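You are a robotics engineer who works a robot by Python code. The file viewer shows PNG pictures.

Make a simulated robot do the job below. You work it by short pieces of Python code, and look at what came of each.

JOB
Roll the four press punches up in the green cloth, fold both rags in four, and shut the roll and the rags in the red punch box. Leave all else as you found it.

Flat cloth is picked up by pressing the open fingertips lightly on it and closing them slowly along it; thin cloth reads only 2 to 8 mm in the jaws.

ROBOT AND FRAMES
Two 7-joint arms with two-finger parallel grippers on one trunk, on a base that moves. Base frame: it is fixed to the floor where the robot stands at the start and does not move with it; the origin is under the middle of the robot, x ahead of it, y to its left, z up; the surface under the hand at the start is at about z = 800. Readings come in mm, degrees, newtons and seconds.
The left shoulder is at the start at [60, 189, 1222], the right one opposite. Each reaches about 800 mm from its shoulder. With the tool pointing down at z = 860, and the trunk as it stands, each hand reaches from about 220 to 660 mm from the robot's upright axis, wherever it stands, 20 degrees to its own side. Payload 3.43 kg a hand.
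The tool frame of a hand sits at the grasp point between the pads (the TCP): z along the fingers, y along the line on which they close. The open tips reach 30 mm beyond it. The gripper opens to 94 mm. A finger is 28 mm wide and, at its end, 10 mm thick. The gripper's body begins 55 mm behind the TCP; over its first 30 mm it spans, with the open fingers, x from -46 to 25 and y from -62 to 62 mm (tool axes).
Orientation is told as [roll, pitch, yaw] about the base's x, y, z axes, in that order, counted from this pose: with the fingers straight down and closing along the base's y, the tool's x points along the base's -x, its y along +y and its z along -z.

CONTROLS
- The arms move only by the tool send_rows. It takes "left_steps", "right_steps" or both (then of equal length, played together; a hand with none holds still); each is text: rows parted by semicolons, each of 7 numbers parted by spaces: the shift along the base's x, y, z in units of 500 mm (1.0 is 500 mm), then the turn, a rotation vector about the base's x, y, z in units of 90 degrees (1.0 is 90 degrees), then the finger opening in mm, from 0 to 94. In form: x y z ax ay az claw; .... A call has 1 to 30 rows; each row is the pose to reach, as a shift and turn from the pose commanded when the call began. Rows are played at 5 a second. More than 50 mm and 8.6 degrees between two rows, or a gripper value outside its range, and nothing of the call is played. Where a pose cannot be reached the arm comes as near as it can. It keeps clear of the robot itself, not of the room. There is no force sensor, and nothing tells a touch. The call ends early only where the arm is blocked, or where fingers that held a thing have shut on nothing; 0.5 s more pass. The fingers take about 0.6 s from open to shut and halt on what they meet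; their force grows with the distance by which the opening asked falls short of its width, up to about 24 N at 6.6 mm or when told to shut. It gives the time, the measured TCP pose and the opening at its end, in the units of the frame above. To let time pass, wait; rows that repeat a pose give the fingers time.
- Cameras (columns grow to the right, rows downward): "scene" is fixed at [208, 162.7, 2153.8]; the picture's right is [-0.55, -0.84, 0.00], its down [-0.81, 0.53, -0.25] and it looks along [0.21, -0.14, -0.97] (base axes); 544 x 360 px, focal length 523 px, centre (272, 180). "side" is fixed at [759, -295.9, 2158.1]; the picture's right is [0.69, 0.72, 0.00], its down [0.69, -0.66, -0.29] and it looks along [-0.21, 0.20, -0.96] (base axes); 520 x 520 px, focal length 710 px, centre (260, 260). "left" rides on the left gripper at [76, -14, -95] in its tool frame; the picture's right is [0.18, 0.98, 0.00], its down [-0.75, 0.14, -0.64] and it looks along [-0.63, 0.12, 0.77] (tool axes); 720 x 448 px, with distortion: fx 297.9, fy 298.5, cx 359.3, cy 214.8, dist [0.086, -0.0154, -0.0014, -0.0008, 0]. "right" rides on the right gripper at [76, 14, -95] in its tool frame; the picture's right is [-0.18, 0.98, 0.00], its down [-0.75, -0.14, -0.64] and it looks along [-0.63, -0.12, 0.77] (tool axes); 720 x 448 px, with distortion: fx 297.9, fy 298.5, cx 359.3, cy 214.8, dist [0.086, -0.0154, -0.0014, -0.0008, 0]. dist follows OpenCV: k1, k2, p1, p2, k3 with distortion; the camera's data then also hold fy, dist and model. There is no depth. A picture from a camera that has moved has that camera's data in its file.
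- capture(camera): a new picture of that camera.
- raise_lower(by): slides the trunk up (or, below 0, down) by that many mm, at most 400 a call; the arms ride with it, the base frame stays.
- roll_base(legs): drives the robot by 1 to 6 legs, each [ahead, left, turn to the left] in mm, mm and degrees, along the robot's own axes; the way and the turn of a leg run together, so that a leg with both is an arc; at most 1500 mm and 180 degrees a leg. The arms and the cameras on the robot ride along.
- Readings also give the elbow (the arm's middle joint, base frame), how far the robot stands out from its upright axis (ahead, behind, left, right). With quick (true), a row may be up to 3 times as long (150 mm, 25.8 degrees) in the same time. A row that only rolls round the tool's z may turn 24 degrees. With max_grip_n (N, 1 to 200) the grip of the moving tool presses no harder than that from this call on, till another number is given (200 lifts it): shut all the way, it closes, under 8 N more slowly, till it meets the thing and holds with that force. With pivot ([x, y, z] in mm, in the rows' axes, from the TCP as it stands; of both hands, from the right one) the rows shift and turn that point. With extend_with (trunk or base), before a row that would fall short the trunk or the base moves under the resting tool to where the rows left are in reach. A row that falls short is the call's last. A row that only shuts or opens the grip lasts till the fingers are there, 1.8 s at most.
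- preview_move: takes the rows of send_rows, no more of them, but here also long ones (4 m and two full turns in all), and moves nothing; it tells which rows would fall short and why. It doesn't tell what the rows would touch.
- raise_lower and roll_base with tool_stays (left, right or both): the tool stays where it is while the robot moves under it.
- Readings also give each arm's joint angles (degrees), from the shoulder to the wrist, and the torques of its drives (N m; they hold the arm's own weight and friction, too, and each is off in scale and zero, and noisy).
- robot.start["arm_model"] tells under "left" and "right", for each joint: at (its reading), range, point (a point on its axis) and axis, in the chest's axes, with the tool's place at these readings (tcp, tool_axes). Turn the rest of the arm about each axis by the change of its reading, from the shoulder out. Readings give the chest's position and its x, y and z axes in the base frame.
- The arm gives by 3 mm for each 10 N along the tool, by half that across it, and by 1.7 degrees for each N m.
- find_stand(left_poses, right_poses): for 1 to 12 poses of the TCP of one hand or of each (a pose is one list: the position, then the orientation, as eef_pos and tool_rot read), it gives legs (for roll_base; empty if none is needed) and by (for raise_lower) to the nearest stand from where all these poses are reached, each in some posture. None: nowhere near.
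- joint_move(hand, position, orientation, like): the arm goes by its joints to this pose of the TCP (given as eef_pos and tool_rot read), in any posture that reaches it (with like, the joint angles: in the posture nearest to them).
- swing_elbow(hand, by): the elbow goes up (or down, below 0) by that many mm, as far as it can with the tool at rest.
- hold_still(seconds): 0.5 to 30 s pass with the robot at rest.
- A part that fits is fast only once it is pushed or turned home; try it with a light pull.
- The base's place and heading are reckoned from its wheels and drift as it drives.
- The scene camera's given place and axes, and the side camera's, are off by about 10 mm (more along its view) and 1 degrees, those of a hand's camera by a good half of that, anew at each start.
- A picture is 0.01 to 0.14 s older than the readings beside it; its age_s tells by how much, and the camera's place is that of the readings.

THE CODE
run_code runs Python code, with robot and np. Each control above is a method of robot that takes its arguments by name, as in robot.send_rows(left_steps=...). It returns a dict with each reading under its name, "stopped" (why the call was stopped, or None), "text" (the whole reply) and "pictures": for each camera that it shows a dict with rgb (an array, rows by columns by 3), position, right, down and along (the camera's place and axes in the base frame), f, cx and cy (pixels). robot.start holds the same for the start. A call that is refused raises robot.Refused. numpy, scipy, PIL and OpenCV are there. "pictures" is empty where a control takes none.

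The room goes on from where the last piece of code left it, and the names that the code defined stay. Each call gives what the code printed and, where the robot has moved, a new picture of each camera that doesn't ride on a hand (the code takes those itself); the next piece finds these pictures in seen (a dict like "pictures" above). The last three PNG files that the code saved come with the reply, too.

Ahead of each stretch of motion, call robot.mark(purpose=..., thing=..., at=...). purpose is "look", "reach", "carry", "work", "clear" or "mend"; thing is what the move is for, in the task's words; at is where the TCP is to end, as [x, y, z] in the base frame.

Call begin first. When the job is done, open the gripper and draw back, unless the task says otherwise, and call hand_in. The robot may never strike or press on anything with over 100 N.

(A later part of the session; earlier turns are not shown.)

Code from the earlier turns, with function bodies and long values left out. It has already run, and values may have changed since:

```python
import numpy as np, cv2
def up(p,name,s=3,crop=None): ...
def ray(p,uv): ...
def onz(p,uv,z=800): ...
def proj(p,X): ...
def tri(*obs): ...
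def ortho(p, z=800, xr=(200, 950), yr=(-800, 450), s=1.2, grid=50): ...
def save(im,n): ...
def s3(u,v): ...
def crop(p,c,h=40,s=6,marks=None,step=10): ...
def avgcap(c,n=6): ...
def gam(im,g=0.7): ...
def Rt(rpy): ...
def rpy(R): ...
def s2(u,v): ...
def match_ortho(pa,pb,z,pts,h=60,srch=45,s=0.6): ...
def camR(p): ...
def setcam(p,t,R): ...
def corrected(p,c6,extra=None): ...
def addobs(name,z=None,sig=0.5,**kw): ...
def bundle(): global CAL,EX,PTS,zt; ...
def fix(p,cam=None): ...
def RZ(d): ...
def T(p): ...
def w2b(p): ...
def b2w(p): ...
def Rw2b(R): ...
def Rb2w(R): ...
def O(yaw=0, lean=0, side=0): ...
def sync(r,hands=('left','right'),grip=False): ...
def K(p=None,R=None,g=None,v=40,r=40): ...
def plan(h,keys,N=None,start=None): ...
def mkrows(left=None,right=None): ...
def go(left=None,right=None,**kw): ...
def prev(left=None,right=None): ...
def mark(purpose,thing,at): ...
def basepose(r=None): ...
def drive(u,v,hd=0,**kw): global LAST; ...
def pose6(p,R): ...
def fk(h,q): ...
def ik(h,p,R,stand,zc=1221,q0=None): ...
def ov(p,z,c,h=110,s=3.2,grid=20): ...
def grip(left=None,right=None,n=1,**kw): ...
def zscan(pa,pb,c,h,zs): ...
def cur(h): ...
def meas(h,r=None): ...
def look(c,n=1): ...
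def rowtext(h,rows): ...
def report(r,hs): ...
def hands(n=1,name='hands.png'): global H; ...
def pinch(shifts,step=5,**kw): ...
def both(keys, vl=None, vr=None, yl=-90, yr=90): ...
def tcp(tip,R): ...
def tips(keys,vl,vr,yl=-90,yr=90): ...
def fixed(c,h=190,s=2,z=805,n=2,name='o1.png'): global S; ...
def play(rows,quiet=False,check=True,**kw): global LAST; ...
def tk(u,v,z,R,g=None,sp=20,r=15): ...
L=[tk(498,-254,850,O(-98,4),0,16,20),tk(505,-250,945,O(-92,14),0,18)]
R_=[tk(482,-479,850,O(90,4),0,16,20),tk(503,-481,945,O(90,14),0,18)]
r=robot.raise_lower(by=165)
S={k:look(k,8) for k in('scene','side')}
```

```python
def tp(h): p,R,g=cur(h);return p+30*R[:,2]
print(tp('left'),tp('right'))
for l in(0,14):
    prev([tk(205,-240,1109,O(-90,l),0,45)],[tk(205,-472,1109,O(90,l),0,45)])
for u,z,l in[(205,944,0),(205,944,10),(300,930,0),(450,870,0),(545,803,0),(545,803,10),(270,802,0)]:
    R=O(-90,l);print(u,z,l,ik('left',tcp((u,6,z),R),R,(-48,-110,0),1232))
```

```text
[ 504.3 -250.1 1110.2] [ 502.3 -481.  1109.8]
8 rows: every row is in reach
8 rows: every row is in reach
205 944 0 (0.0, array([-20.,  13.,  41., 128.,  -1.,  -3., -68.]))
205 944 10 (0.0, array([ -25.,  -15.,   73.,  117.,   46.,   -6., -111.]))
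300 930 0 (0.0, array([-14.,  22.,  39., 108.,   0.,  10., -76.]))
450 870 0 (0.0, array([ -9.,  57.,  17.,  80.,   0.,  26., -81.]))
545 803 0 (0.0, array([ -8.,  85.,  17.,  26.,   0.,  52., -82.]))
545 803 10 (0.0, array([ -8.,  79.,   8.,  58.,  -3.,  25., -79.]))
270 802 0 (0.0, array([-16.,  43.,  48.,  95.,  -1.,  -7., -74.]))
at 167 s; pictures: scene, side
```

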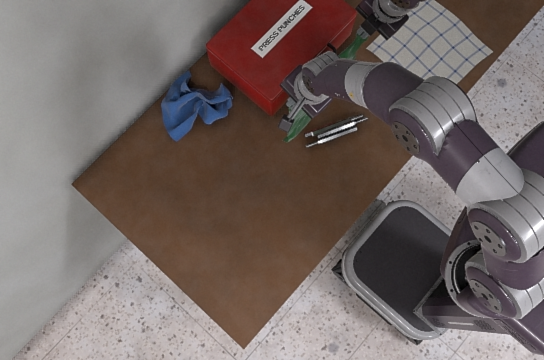

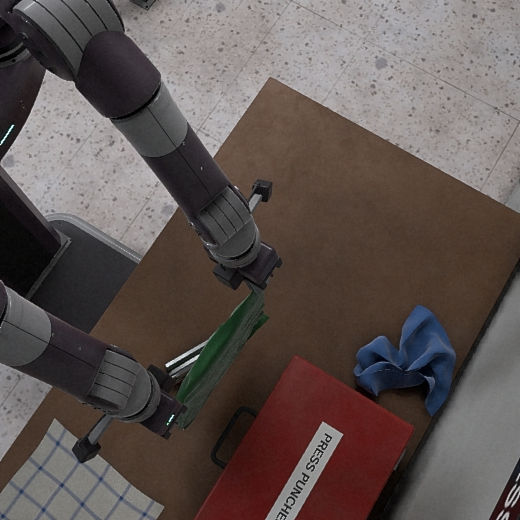

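```python
mark('mend','green cloth',(208,0,974))
drive(-40,-110)
go([tk(208,0,1112,O(-90,0),0,40)],[tk(208,-235,1112,O(90,0),0,40)])
r=robot.raise_lower(by=-162);LAST=r;sync(r);report(r,('left','right'))
hands(1,'h0.png');fixed((330,-110),220,2,803)
```

```text
base (array([ -36.2, -106.1]), np.float64(-0.15000000000000036)) None
left at [ 505.3    1.2 1139.4] rpy [ 13.9   0.3 -91.7] gap 2.2 err [0. 0. 0.] q [-11, 30, 48, 64, -6, 24, -76] tq [-13.52, -10.05, -4.82]
right at [ 503.4 -229.8 1139.8] rpy [-14.    0.1  90. ] gap 2.2 err [0. 0. 0.] q [-8, 39, 29, 80, -6, 18, -76] tq [-13.42, -9.44, -4.19]
 t 169.5 stopped None chest [-9.4, -119.5, 1394.6]
left at [ 208.    -1.9 1142.2] rpy [  0.    0.2 -90. ] gap 2.2 err [-0.  -1.9  0.2] q [-24, -8, 67, 114, -1, 7, -64] tq [-5.52, -7.17, -2.21]
right at [ 207.1 -237.4 1142.2] rpy [-0.3 -0.2 89.9] gap 2.2 err [-0.9 -2.4  0.2] q [-17, 1, 57, 122, -12, 0, -61] tq [-5.56, -6.34, -0.52]
 t 172.0 stopped None chest [-10.6, -122.0, 1400.4]
left at [207.2  -1.7 981.5] rpy [  0.    0.2 -90. ] gap 2.2 err [0. 0. 0.] q [-24, -8, 69, 113, -2, 7, -64] tq [-5.36, -7.17, -2.28]
right at [ 207.  -237.3  980.6] rpy [-0.3 -0.2 89.9] gap 2.2 err [0. 0. 0.] q [-17, 1, 59, 120, -4, -1, -69] tq [-6.37, -6.12, -0.89]
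 t 174.6 stopped None chest [-11.1, -122.1, 1242.6]
at 176 s; pictures: scene, side, h0.png, o1.png
```

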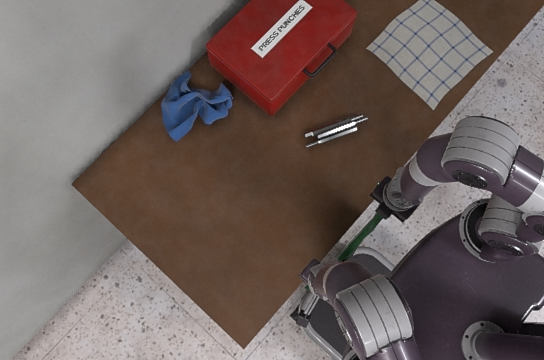

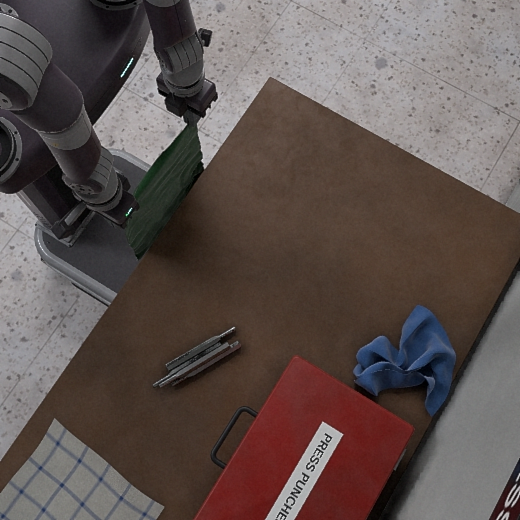

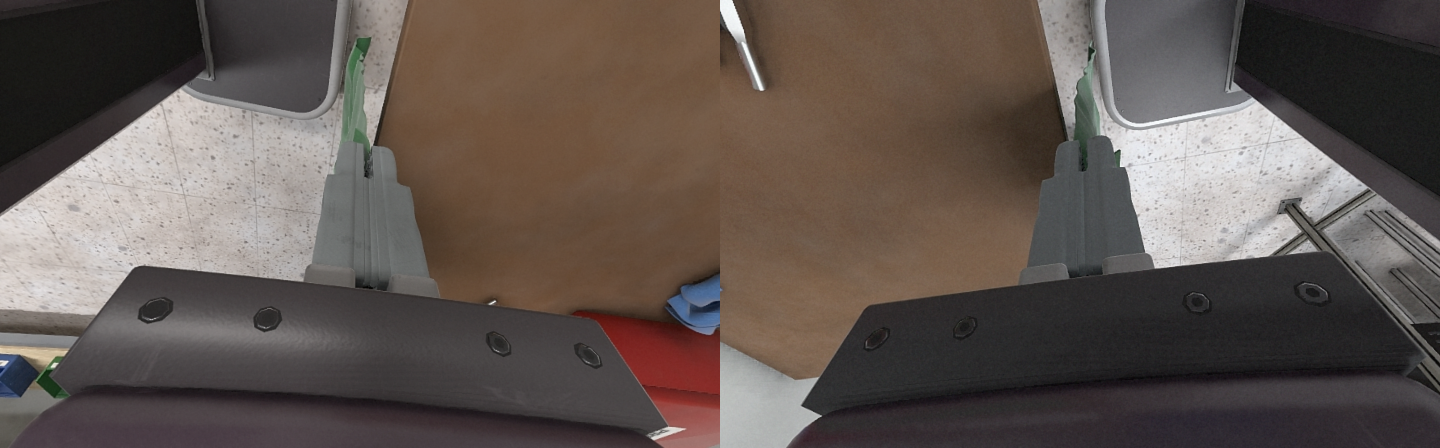

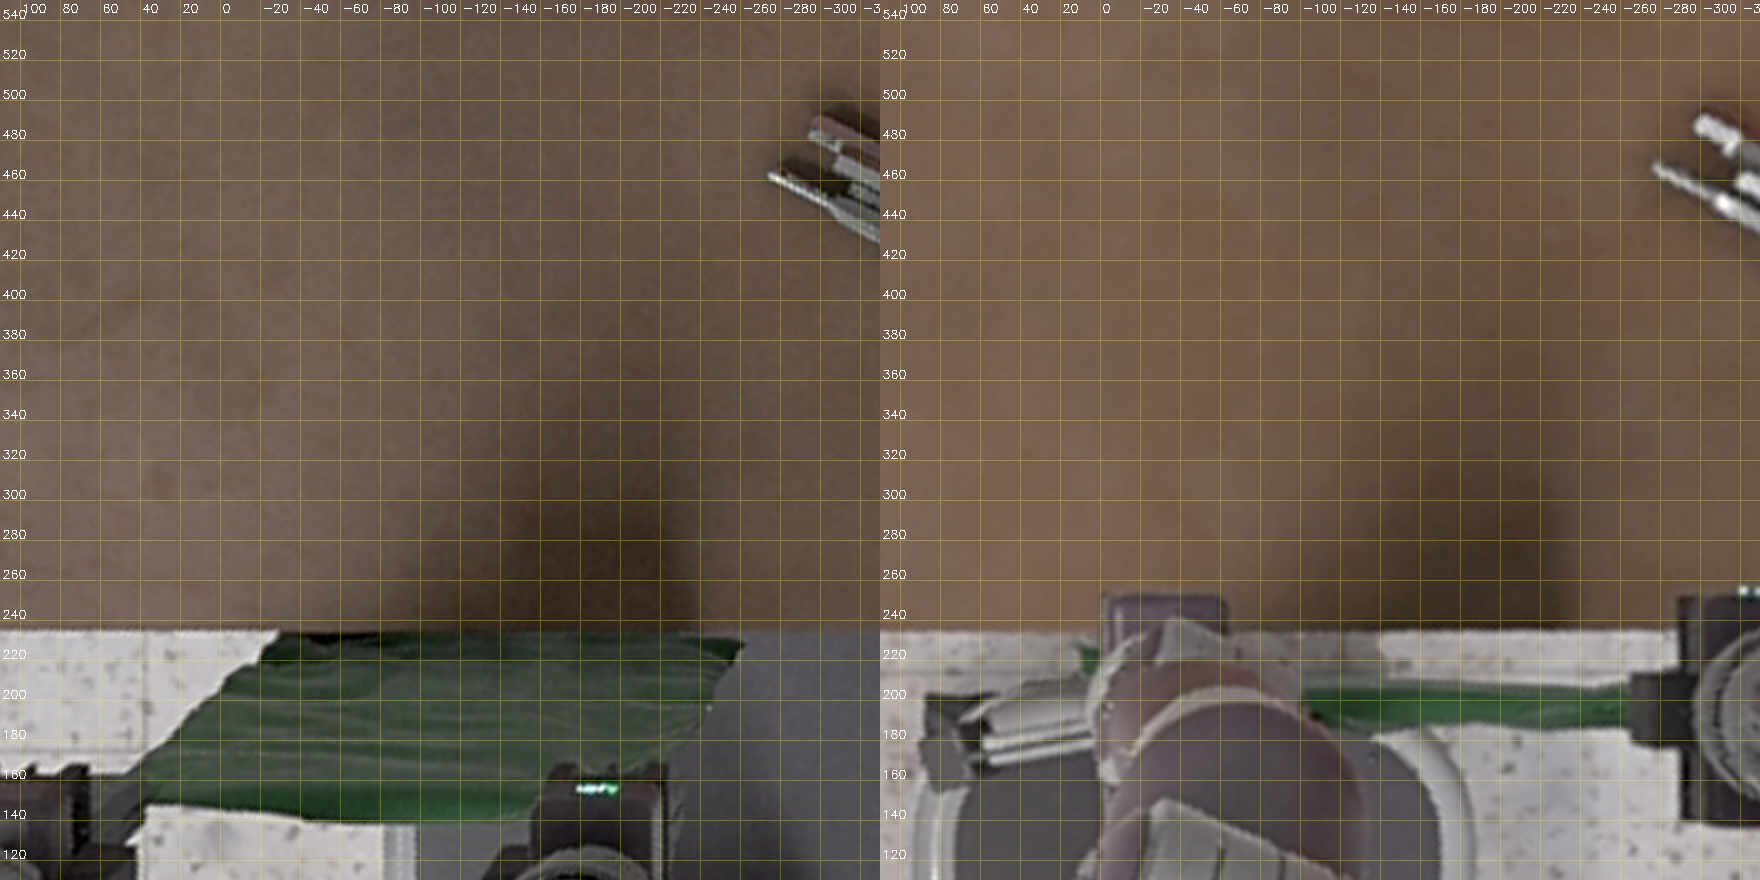

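```python
L,R_=tips([(300,945,0,0,30,40),(420,895,0,0,30,40),(495,830,0,0,26,30),(520,812,0,0,18,10),(546,806,0,0,14,0)],0,-235)
mark('mend','green cloth',L[-1]['p'])
go(L,R_)
hands(2,'h0.png');fixed((400,-110),200,2.2,803)
```

```text
left at [546.7  -0.4 835.4] rpy [ -0.1  -0.1 -89.9] gap 2.2 err [ 0.7 -0.4 -0.6] q [-9, 81, 21, 31, 0, 46, -81] tq [-16.7, -9.36, -5.04]
right at [ 546.6 -235.1  835.8] rpy [ 0.2  0.  90.4] gap 2.2 err [ 0.6 -0.1 -0.2] q [-6, 90, -1, 49, 0, 42, -84] tq [-16.65, -8.97, -3.85]
 t 179.7 stopped None chest [-8.9, -121.6, 1243.3]
at 180 s; pictures: scene, side, h0.png, o1.png
```

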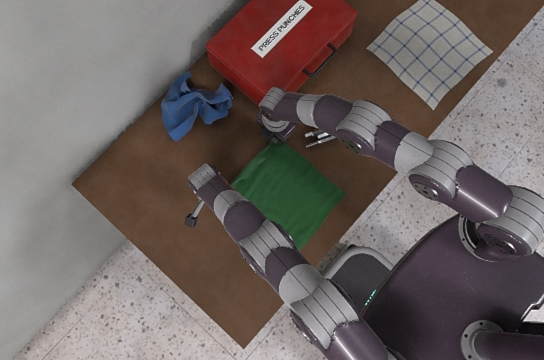

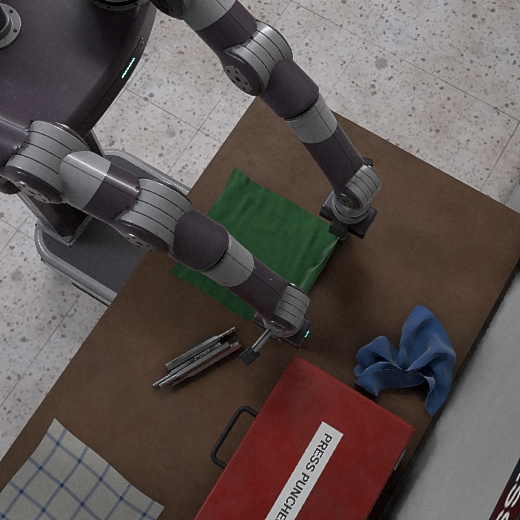

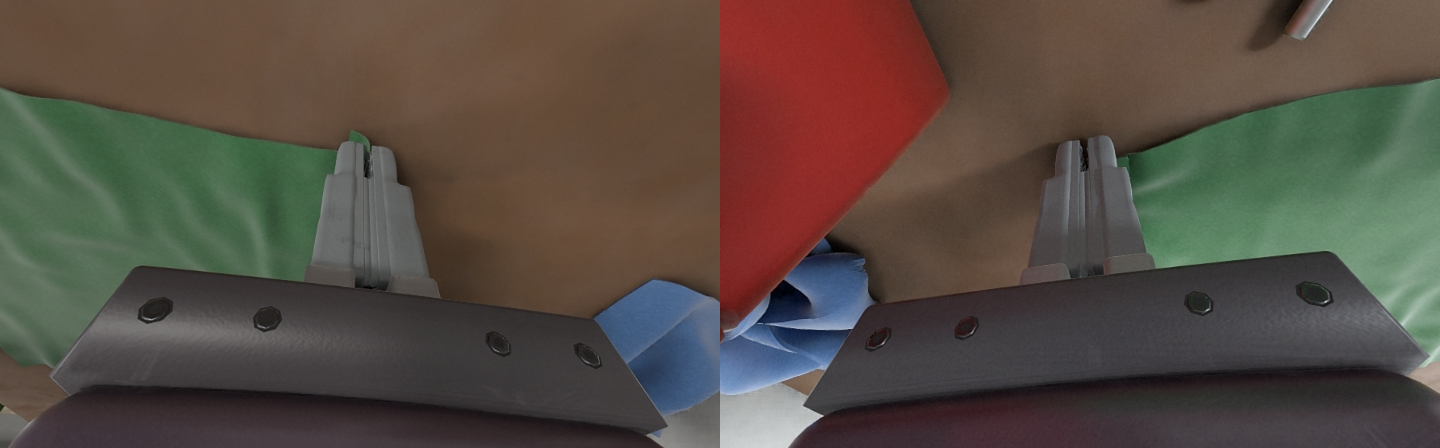

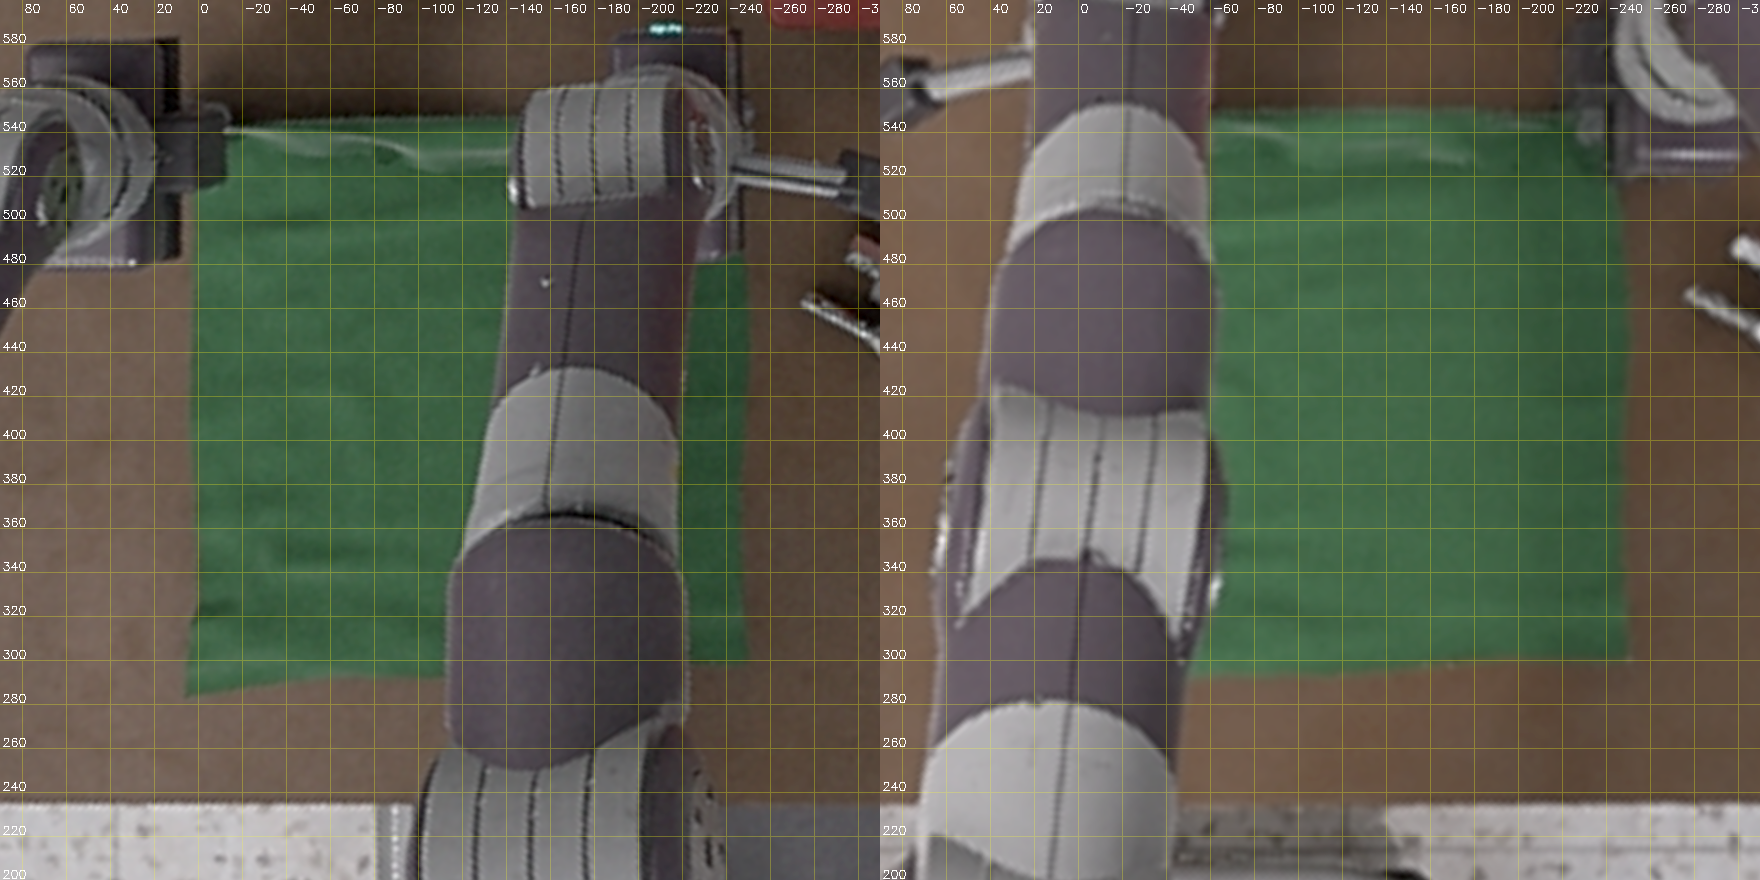

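```python
mark('clear','green cloth',(546,-235,870))
grip(left=22,right=22,quiet=True)
mark('reach','press punches',(452,-310,880))
go([K((548,0,870),None,22,v=25,r=20),K((500,10,910),None,20)],[K((548,-235,870),None,22,v=25,r=20),K((450,-318,885),O(62.5),20)])
hands(4,'h0.png');fixed((420,-190),230,2,803,4)
save(gam(np.hstack([ortho(H['right'],808,(370,510),(-470,-260),4,20),ortho(S['scene'],808,(370,510),(-470,-260),4,20)]),.7),'o2.png')
```

```text
left at [500.6   9.3 908.4] rpy [  0.   -0.1 -90. ] gap 19.2 err [ 0.6 -0.7 -1.6] q [-8, 53, 37, 53, 0, 37, -82] tq [-15.87, -10.06, -4.24]
right at [ 450.1 -318.   884. ] rpy [ 0.3  0.3 62.6] gap 19.2 err [ 0.1 -0.  -1. ] q [3, 61, 14, 85, 0, 20, -66] tq [-14.65, -8.45, -3.25]
 t 182.0 stopped None chest [-8.3, -121.5, 1243.2]
at 182 s; pictures: scene, side, h0.png, o1.png, o2.png
```

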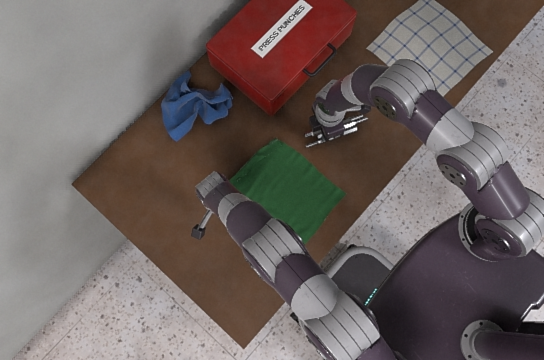

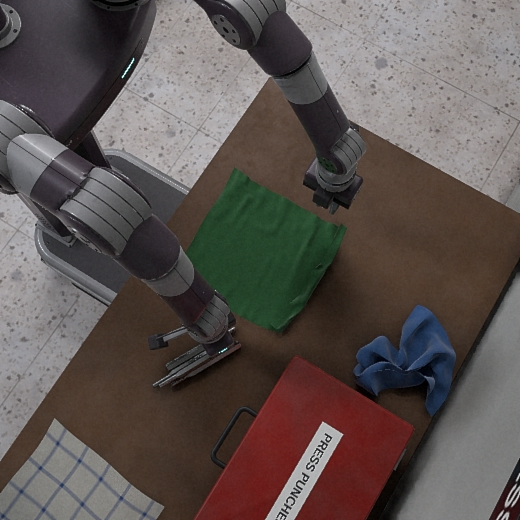

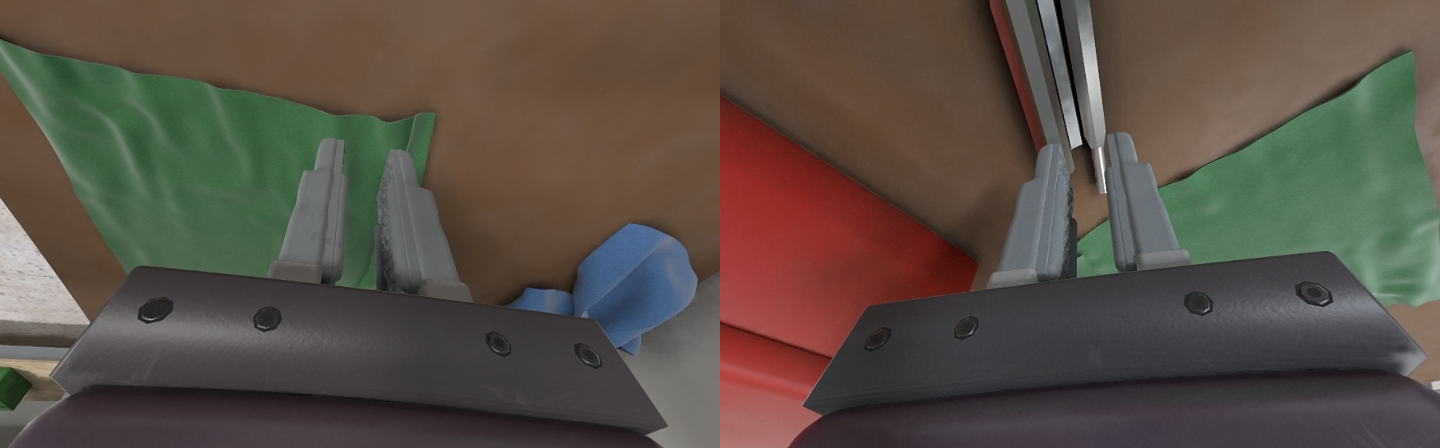

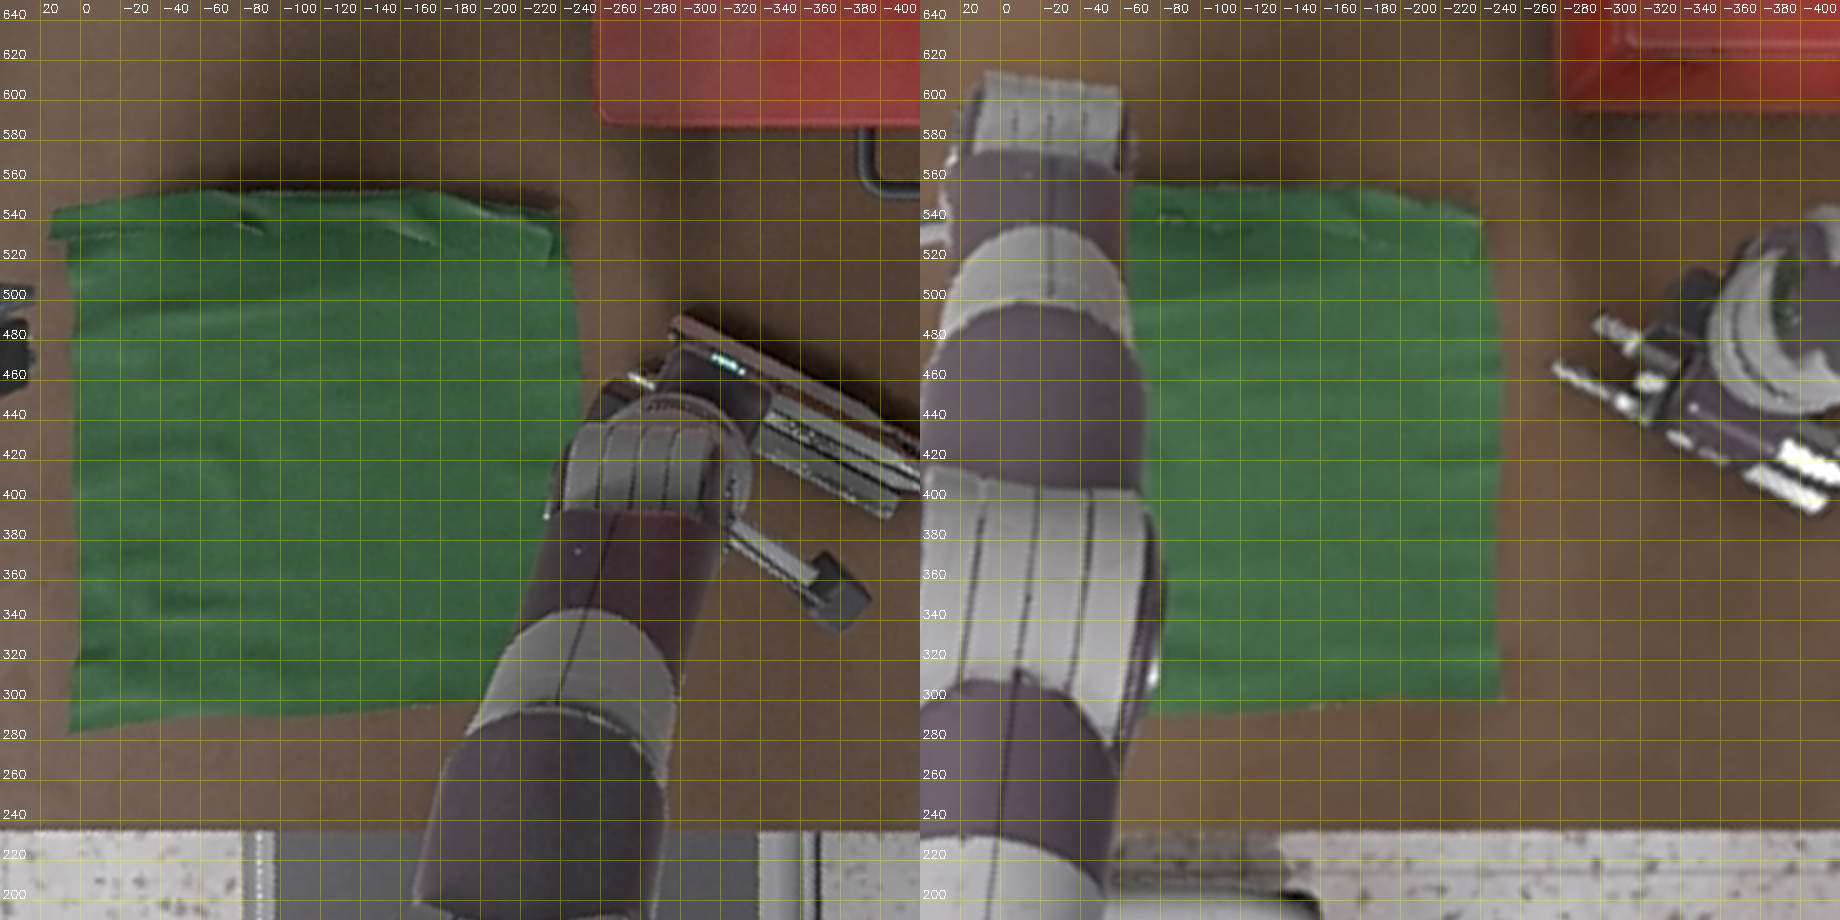

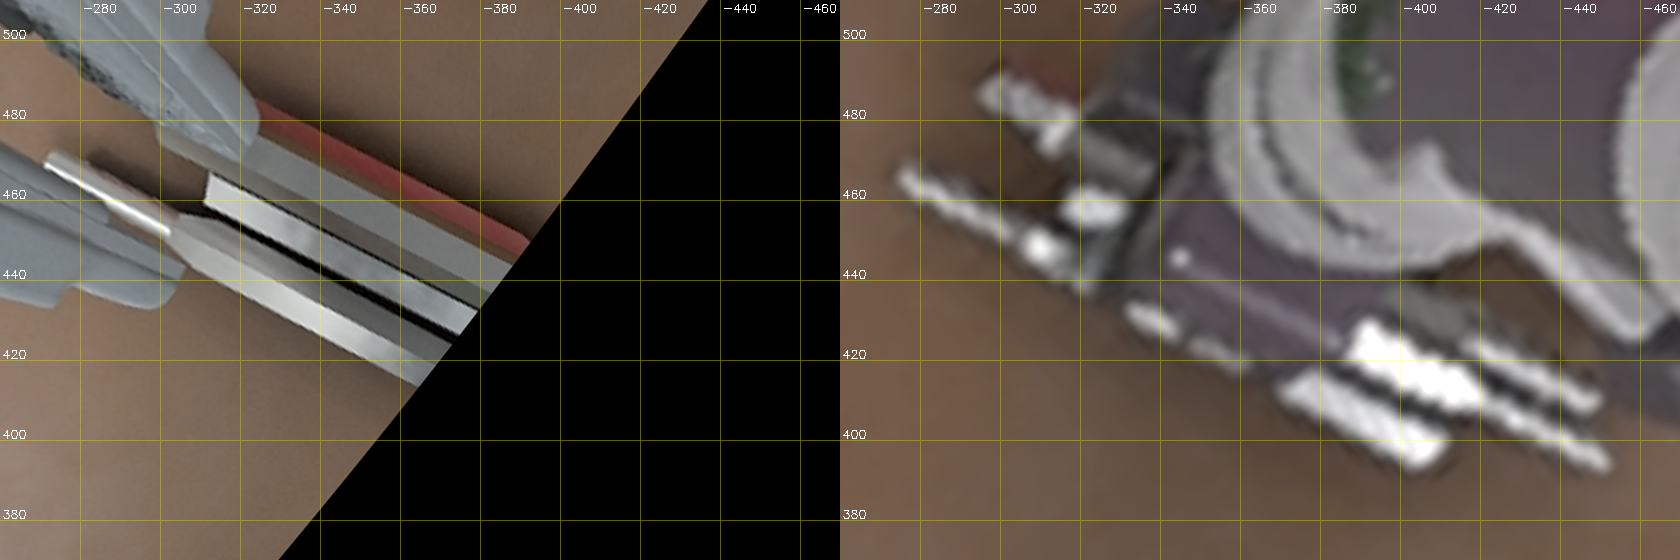

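```python
mark('reach','press punches',(460,-288,832))
go(right=[K((460.5,-288,866),O(62),15,v=20,r=8),K((460.5,-288,852),v=10)])
hands(3,'h0.png')
save(np.hstack([gam(crop(H['right'],(365,150),(90,90),4.5),.7),gam(ortho(H['right'],807.3,(420,510),(-345,-255),9,10),.7)]),'o2.png')
```

```text
right at [ 460.5 -287.7  852.1] rpy [ 0.2  0.  62.1] gap 16.3 err [-0.   0.3  0.1] q [-1, 68, 13, 79, 0, 21, -62] tq [-14.39, -7.75, -2.54]
 t 183.5 stopped None chest [-8.9, -121.5, 1243.5]
at 184 s; pictures: scene, side, h0.png, o2.png
```

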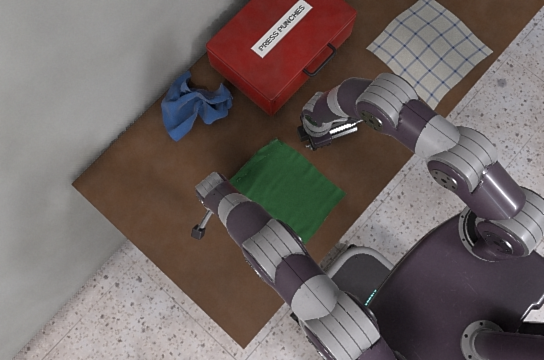

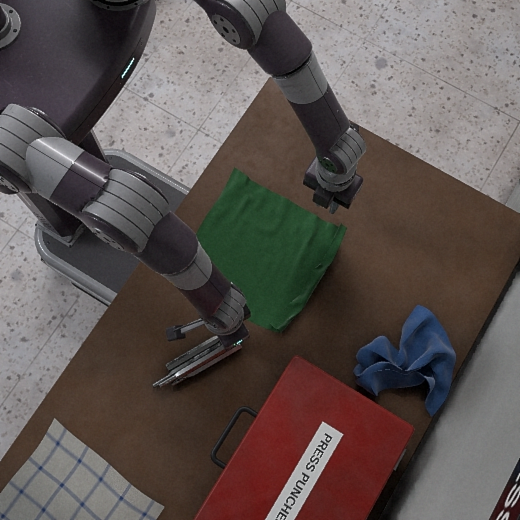

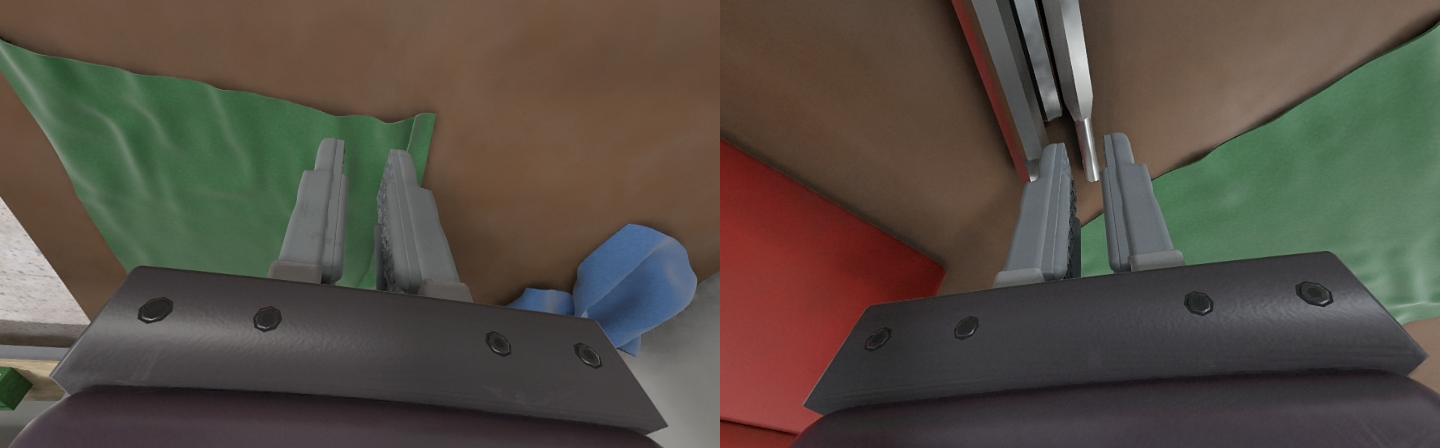

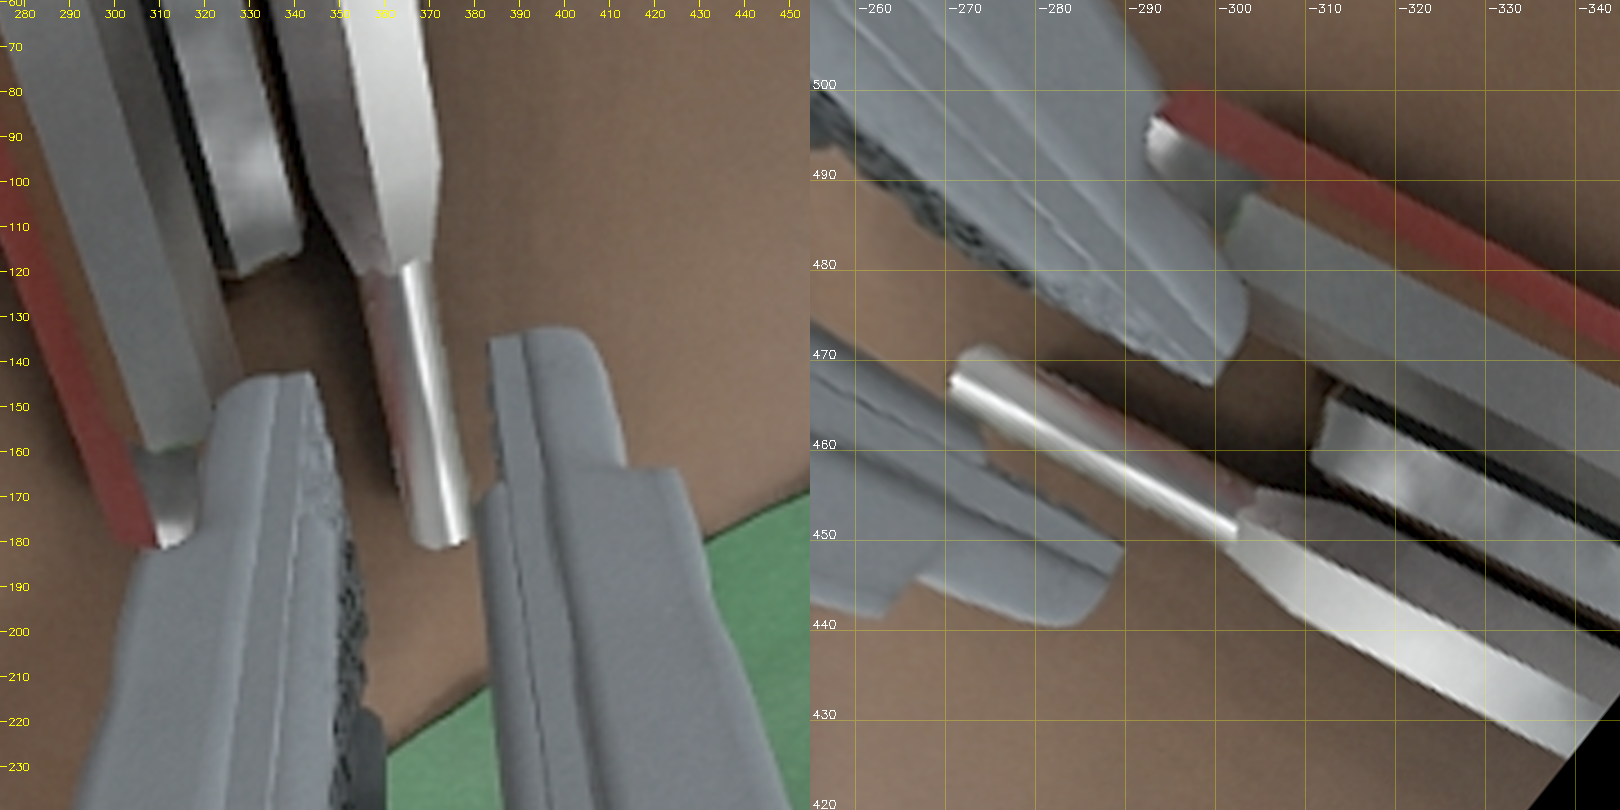

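```python
go(right=[K((459.2,-286.8,831.6),v=8)])
grip(right=0,n=2)
mark('carry','press punches',(452,-283,850))
go(right=[K((456,-285,848),v=8)])
hands(2,'h0.png')
save(gam(np.hstack([ortho(H['left'],803,(260,580),(-260,30),2.6,20),ortho(look('side',3),803,(260,580),(-460,30),2.6,20)]),.7),'o2.png')
```

```text
right at [ 459.8 -286.7  830.8] rpy [ 0.3 -0.1 62.1] gap 16.3 err [ 0.6  0.1 -0.8] q [-1, 71, 13, 76, 0, 20, -62] tq [-15.61, -7.72, -2.47]
 t 184.9 stopped None chest [-8.5, -121.5, 1243.4]
right at [ 459.8 -287.1  831. ] rpy [ 0.3  0.  62.1] gap 8.0 err [ 0.6 -0.3 -0.6] q [-1, 71, 13, 76, 0, 20, -62] tq [-15.44, -8.11, -2.64]
 t 185.7 stopped None chest [-8.6, -121.4, 1243.4]
right at [ 457.  -285.   847.1] rpy [ 0.4  0.1 62.1] gap 8.0 err [ 1.   0.  -0.9] q [-1, 68, 14, 79, 0, 20, -61] tq [-15.97, -8.48, -2.43]
 t 186.8 stopped None chest [-8.5, -121.5, 1243.4]
at 187 s; pictures: scene, side, h0.png
```

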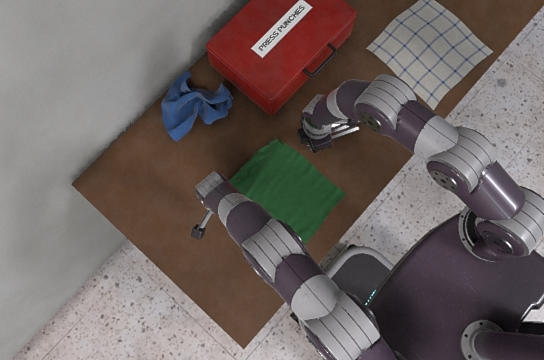

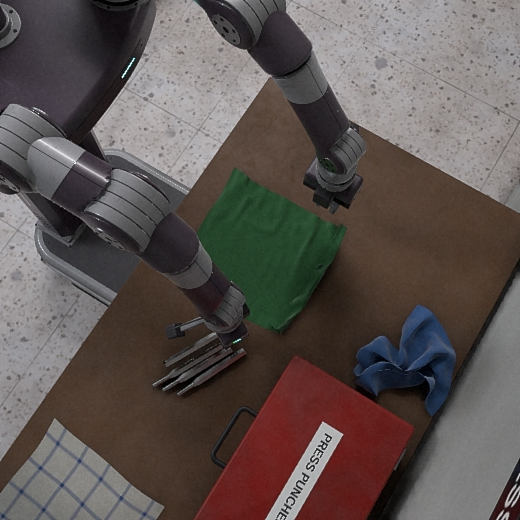

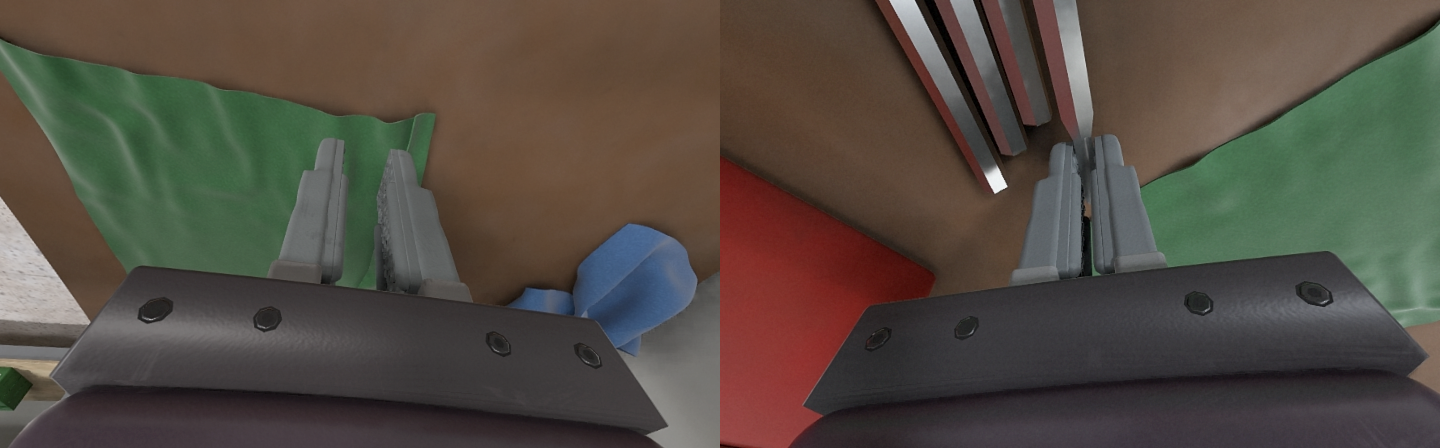

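```python
S={k:look(k,6) for k in('scene','side')}
a=np.hstack([ortho(H['right'],807.3,(370,520),(-470,-260),4,20),ortho(S['side'],807.3,(370,520),(-470,-260),4,20)])
b=np.hstack([ortho(H['right'],823,(370,520),(-470,-260),4,20),ortho(S['scene'],807.3,(370,520),(-470,-260),4,20)])
save(gam(np.vstack([a,b]),.7),'o3.png')
```

```text
at 187 s; pictures: o3.png
```

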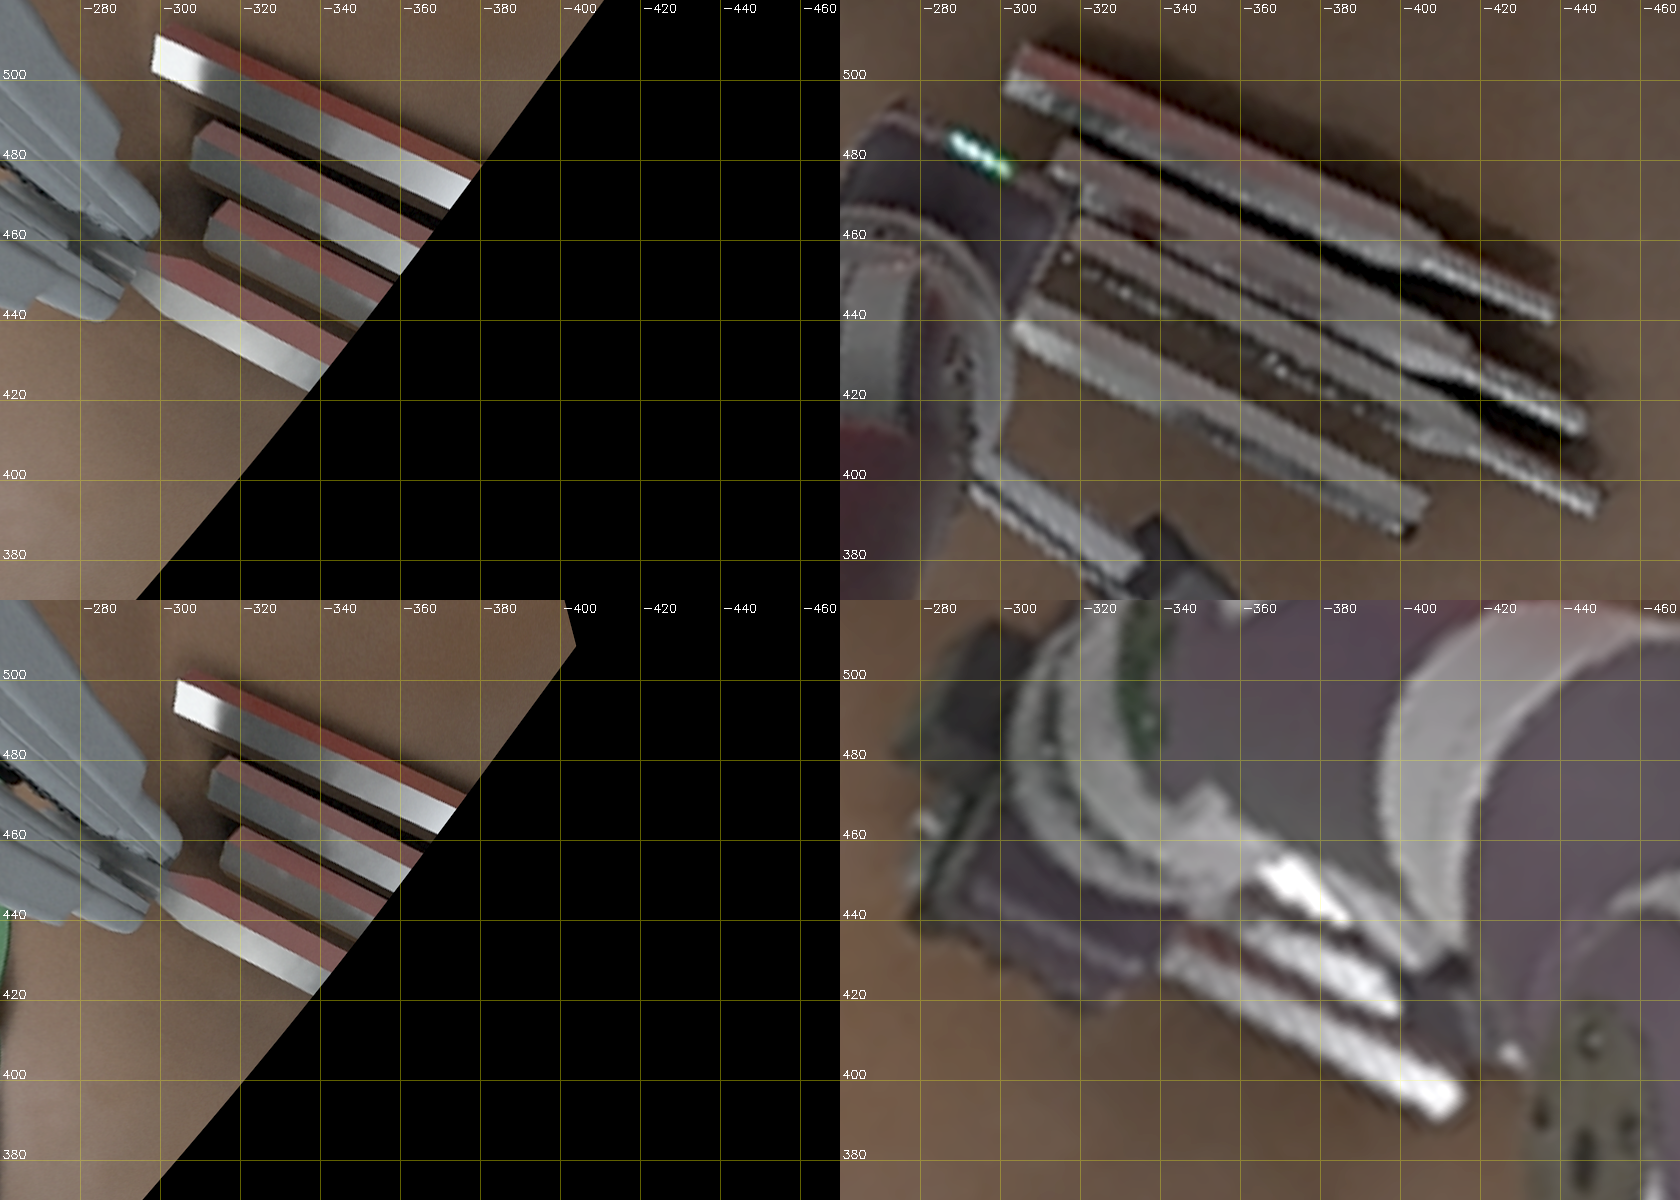

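```python
mark('carry','press punches',(368,-65,833))
go(right=[K((445,-270,866),O(66),0,v=20,r=20),K((368,-65,862),O(90),0,v=32,r=18),K((368,-65,833),v=9)])
grip(right=17,quiet=True)
mark('reach','press punches',(450,-418,856))
go(right=[K((368,-65,872),None,17,v=20,r=18),K((450,-418,880),O(68),17,v=42,r=18),K((450,-418,858),v=12)])
hands(3,'h0.png');fixed((420,-230),230,2,807,4)
save(np.hstack([gam(crop(H['right'],(365,170),(90,90),4.5),.7),gam(ortho(H['right'],807.3,(400,490),(-460,-370),9,10),.7)]),'o2.png')
```

```text
right at [368.6 -64.1 831.9] rpy [ 0.4  0.3 90.4] gap 8.0 err [ 0.6  0.9 -1.1] q [-34, 68, 17, 80, 0, 16, -57] tq [-15.57, -7.78, -2.32]
 t 189.6 stopped None chest [-9.2, -120.7, 1243.2]
right at [ 450.2 -417.5  857.3] rpy [ 0.1  0.  68.1] gap 17.0 err [ 0.2  0.5 -0.7] q [16, 66, 16, 75, 0, 23, -84] tq [-15.66, -8.09, -2.91]
 t 194.0 stopped None chest [-8.5, -122.2, 1243.4]
at 194 s; pictures: scene, side, h0.png, o1.png, o2.png
```

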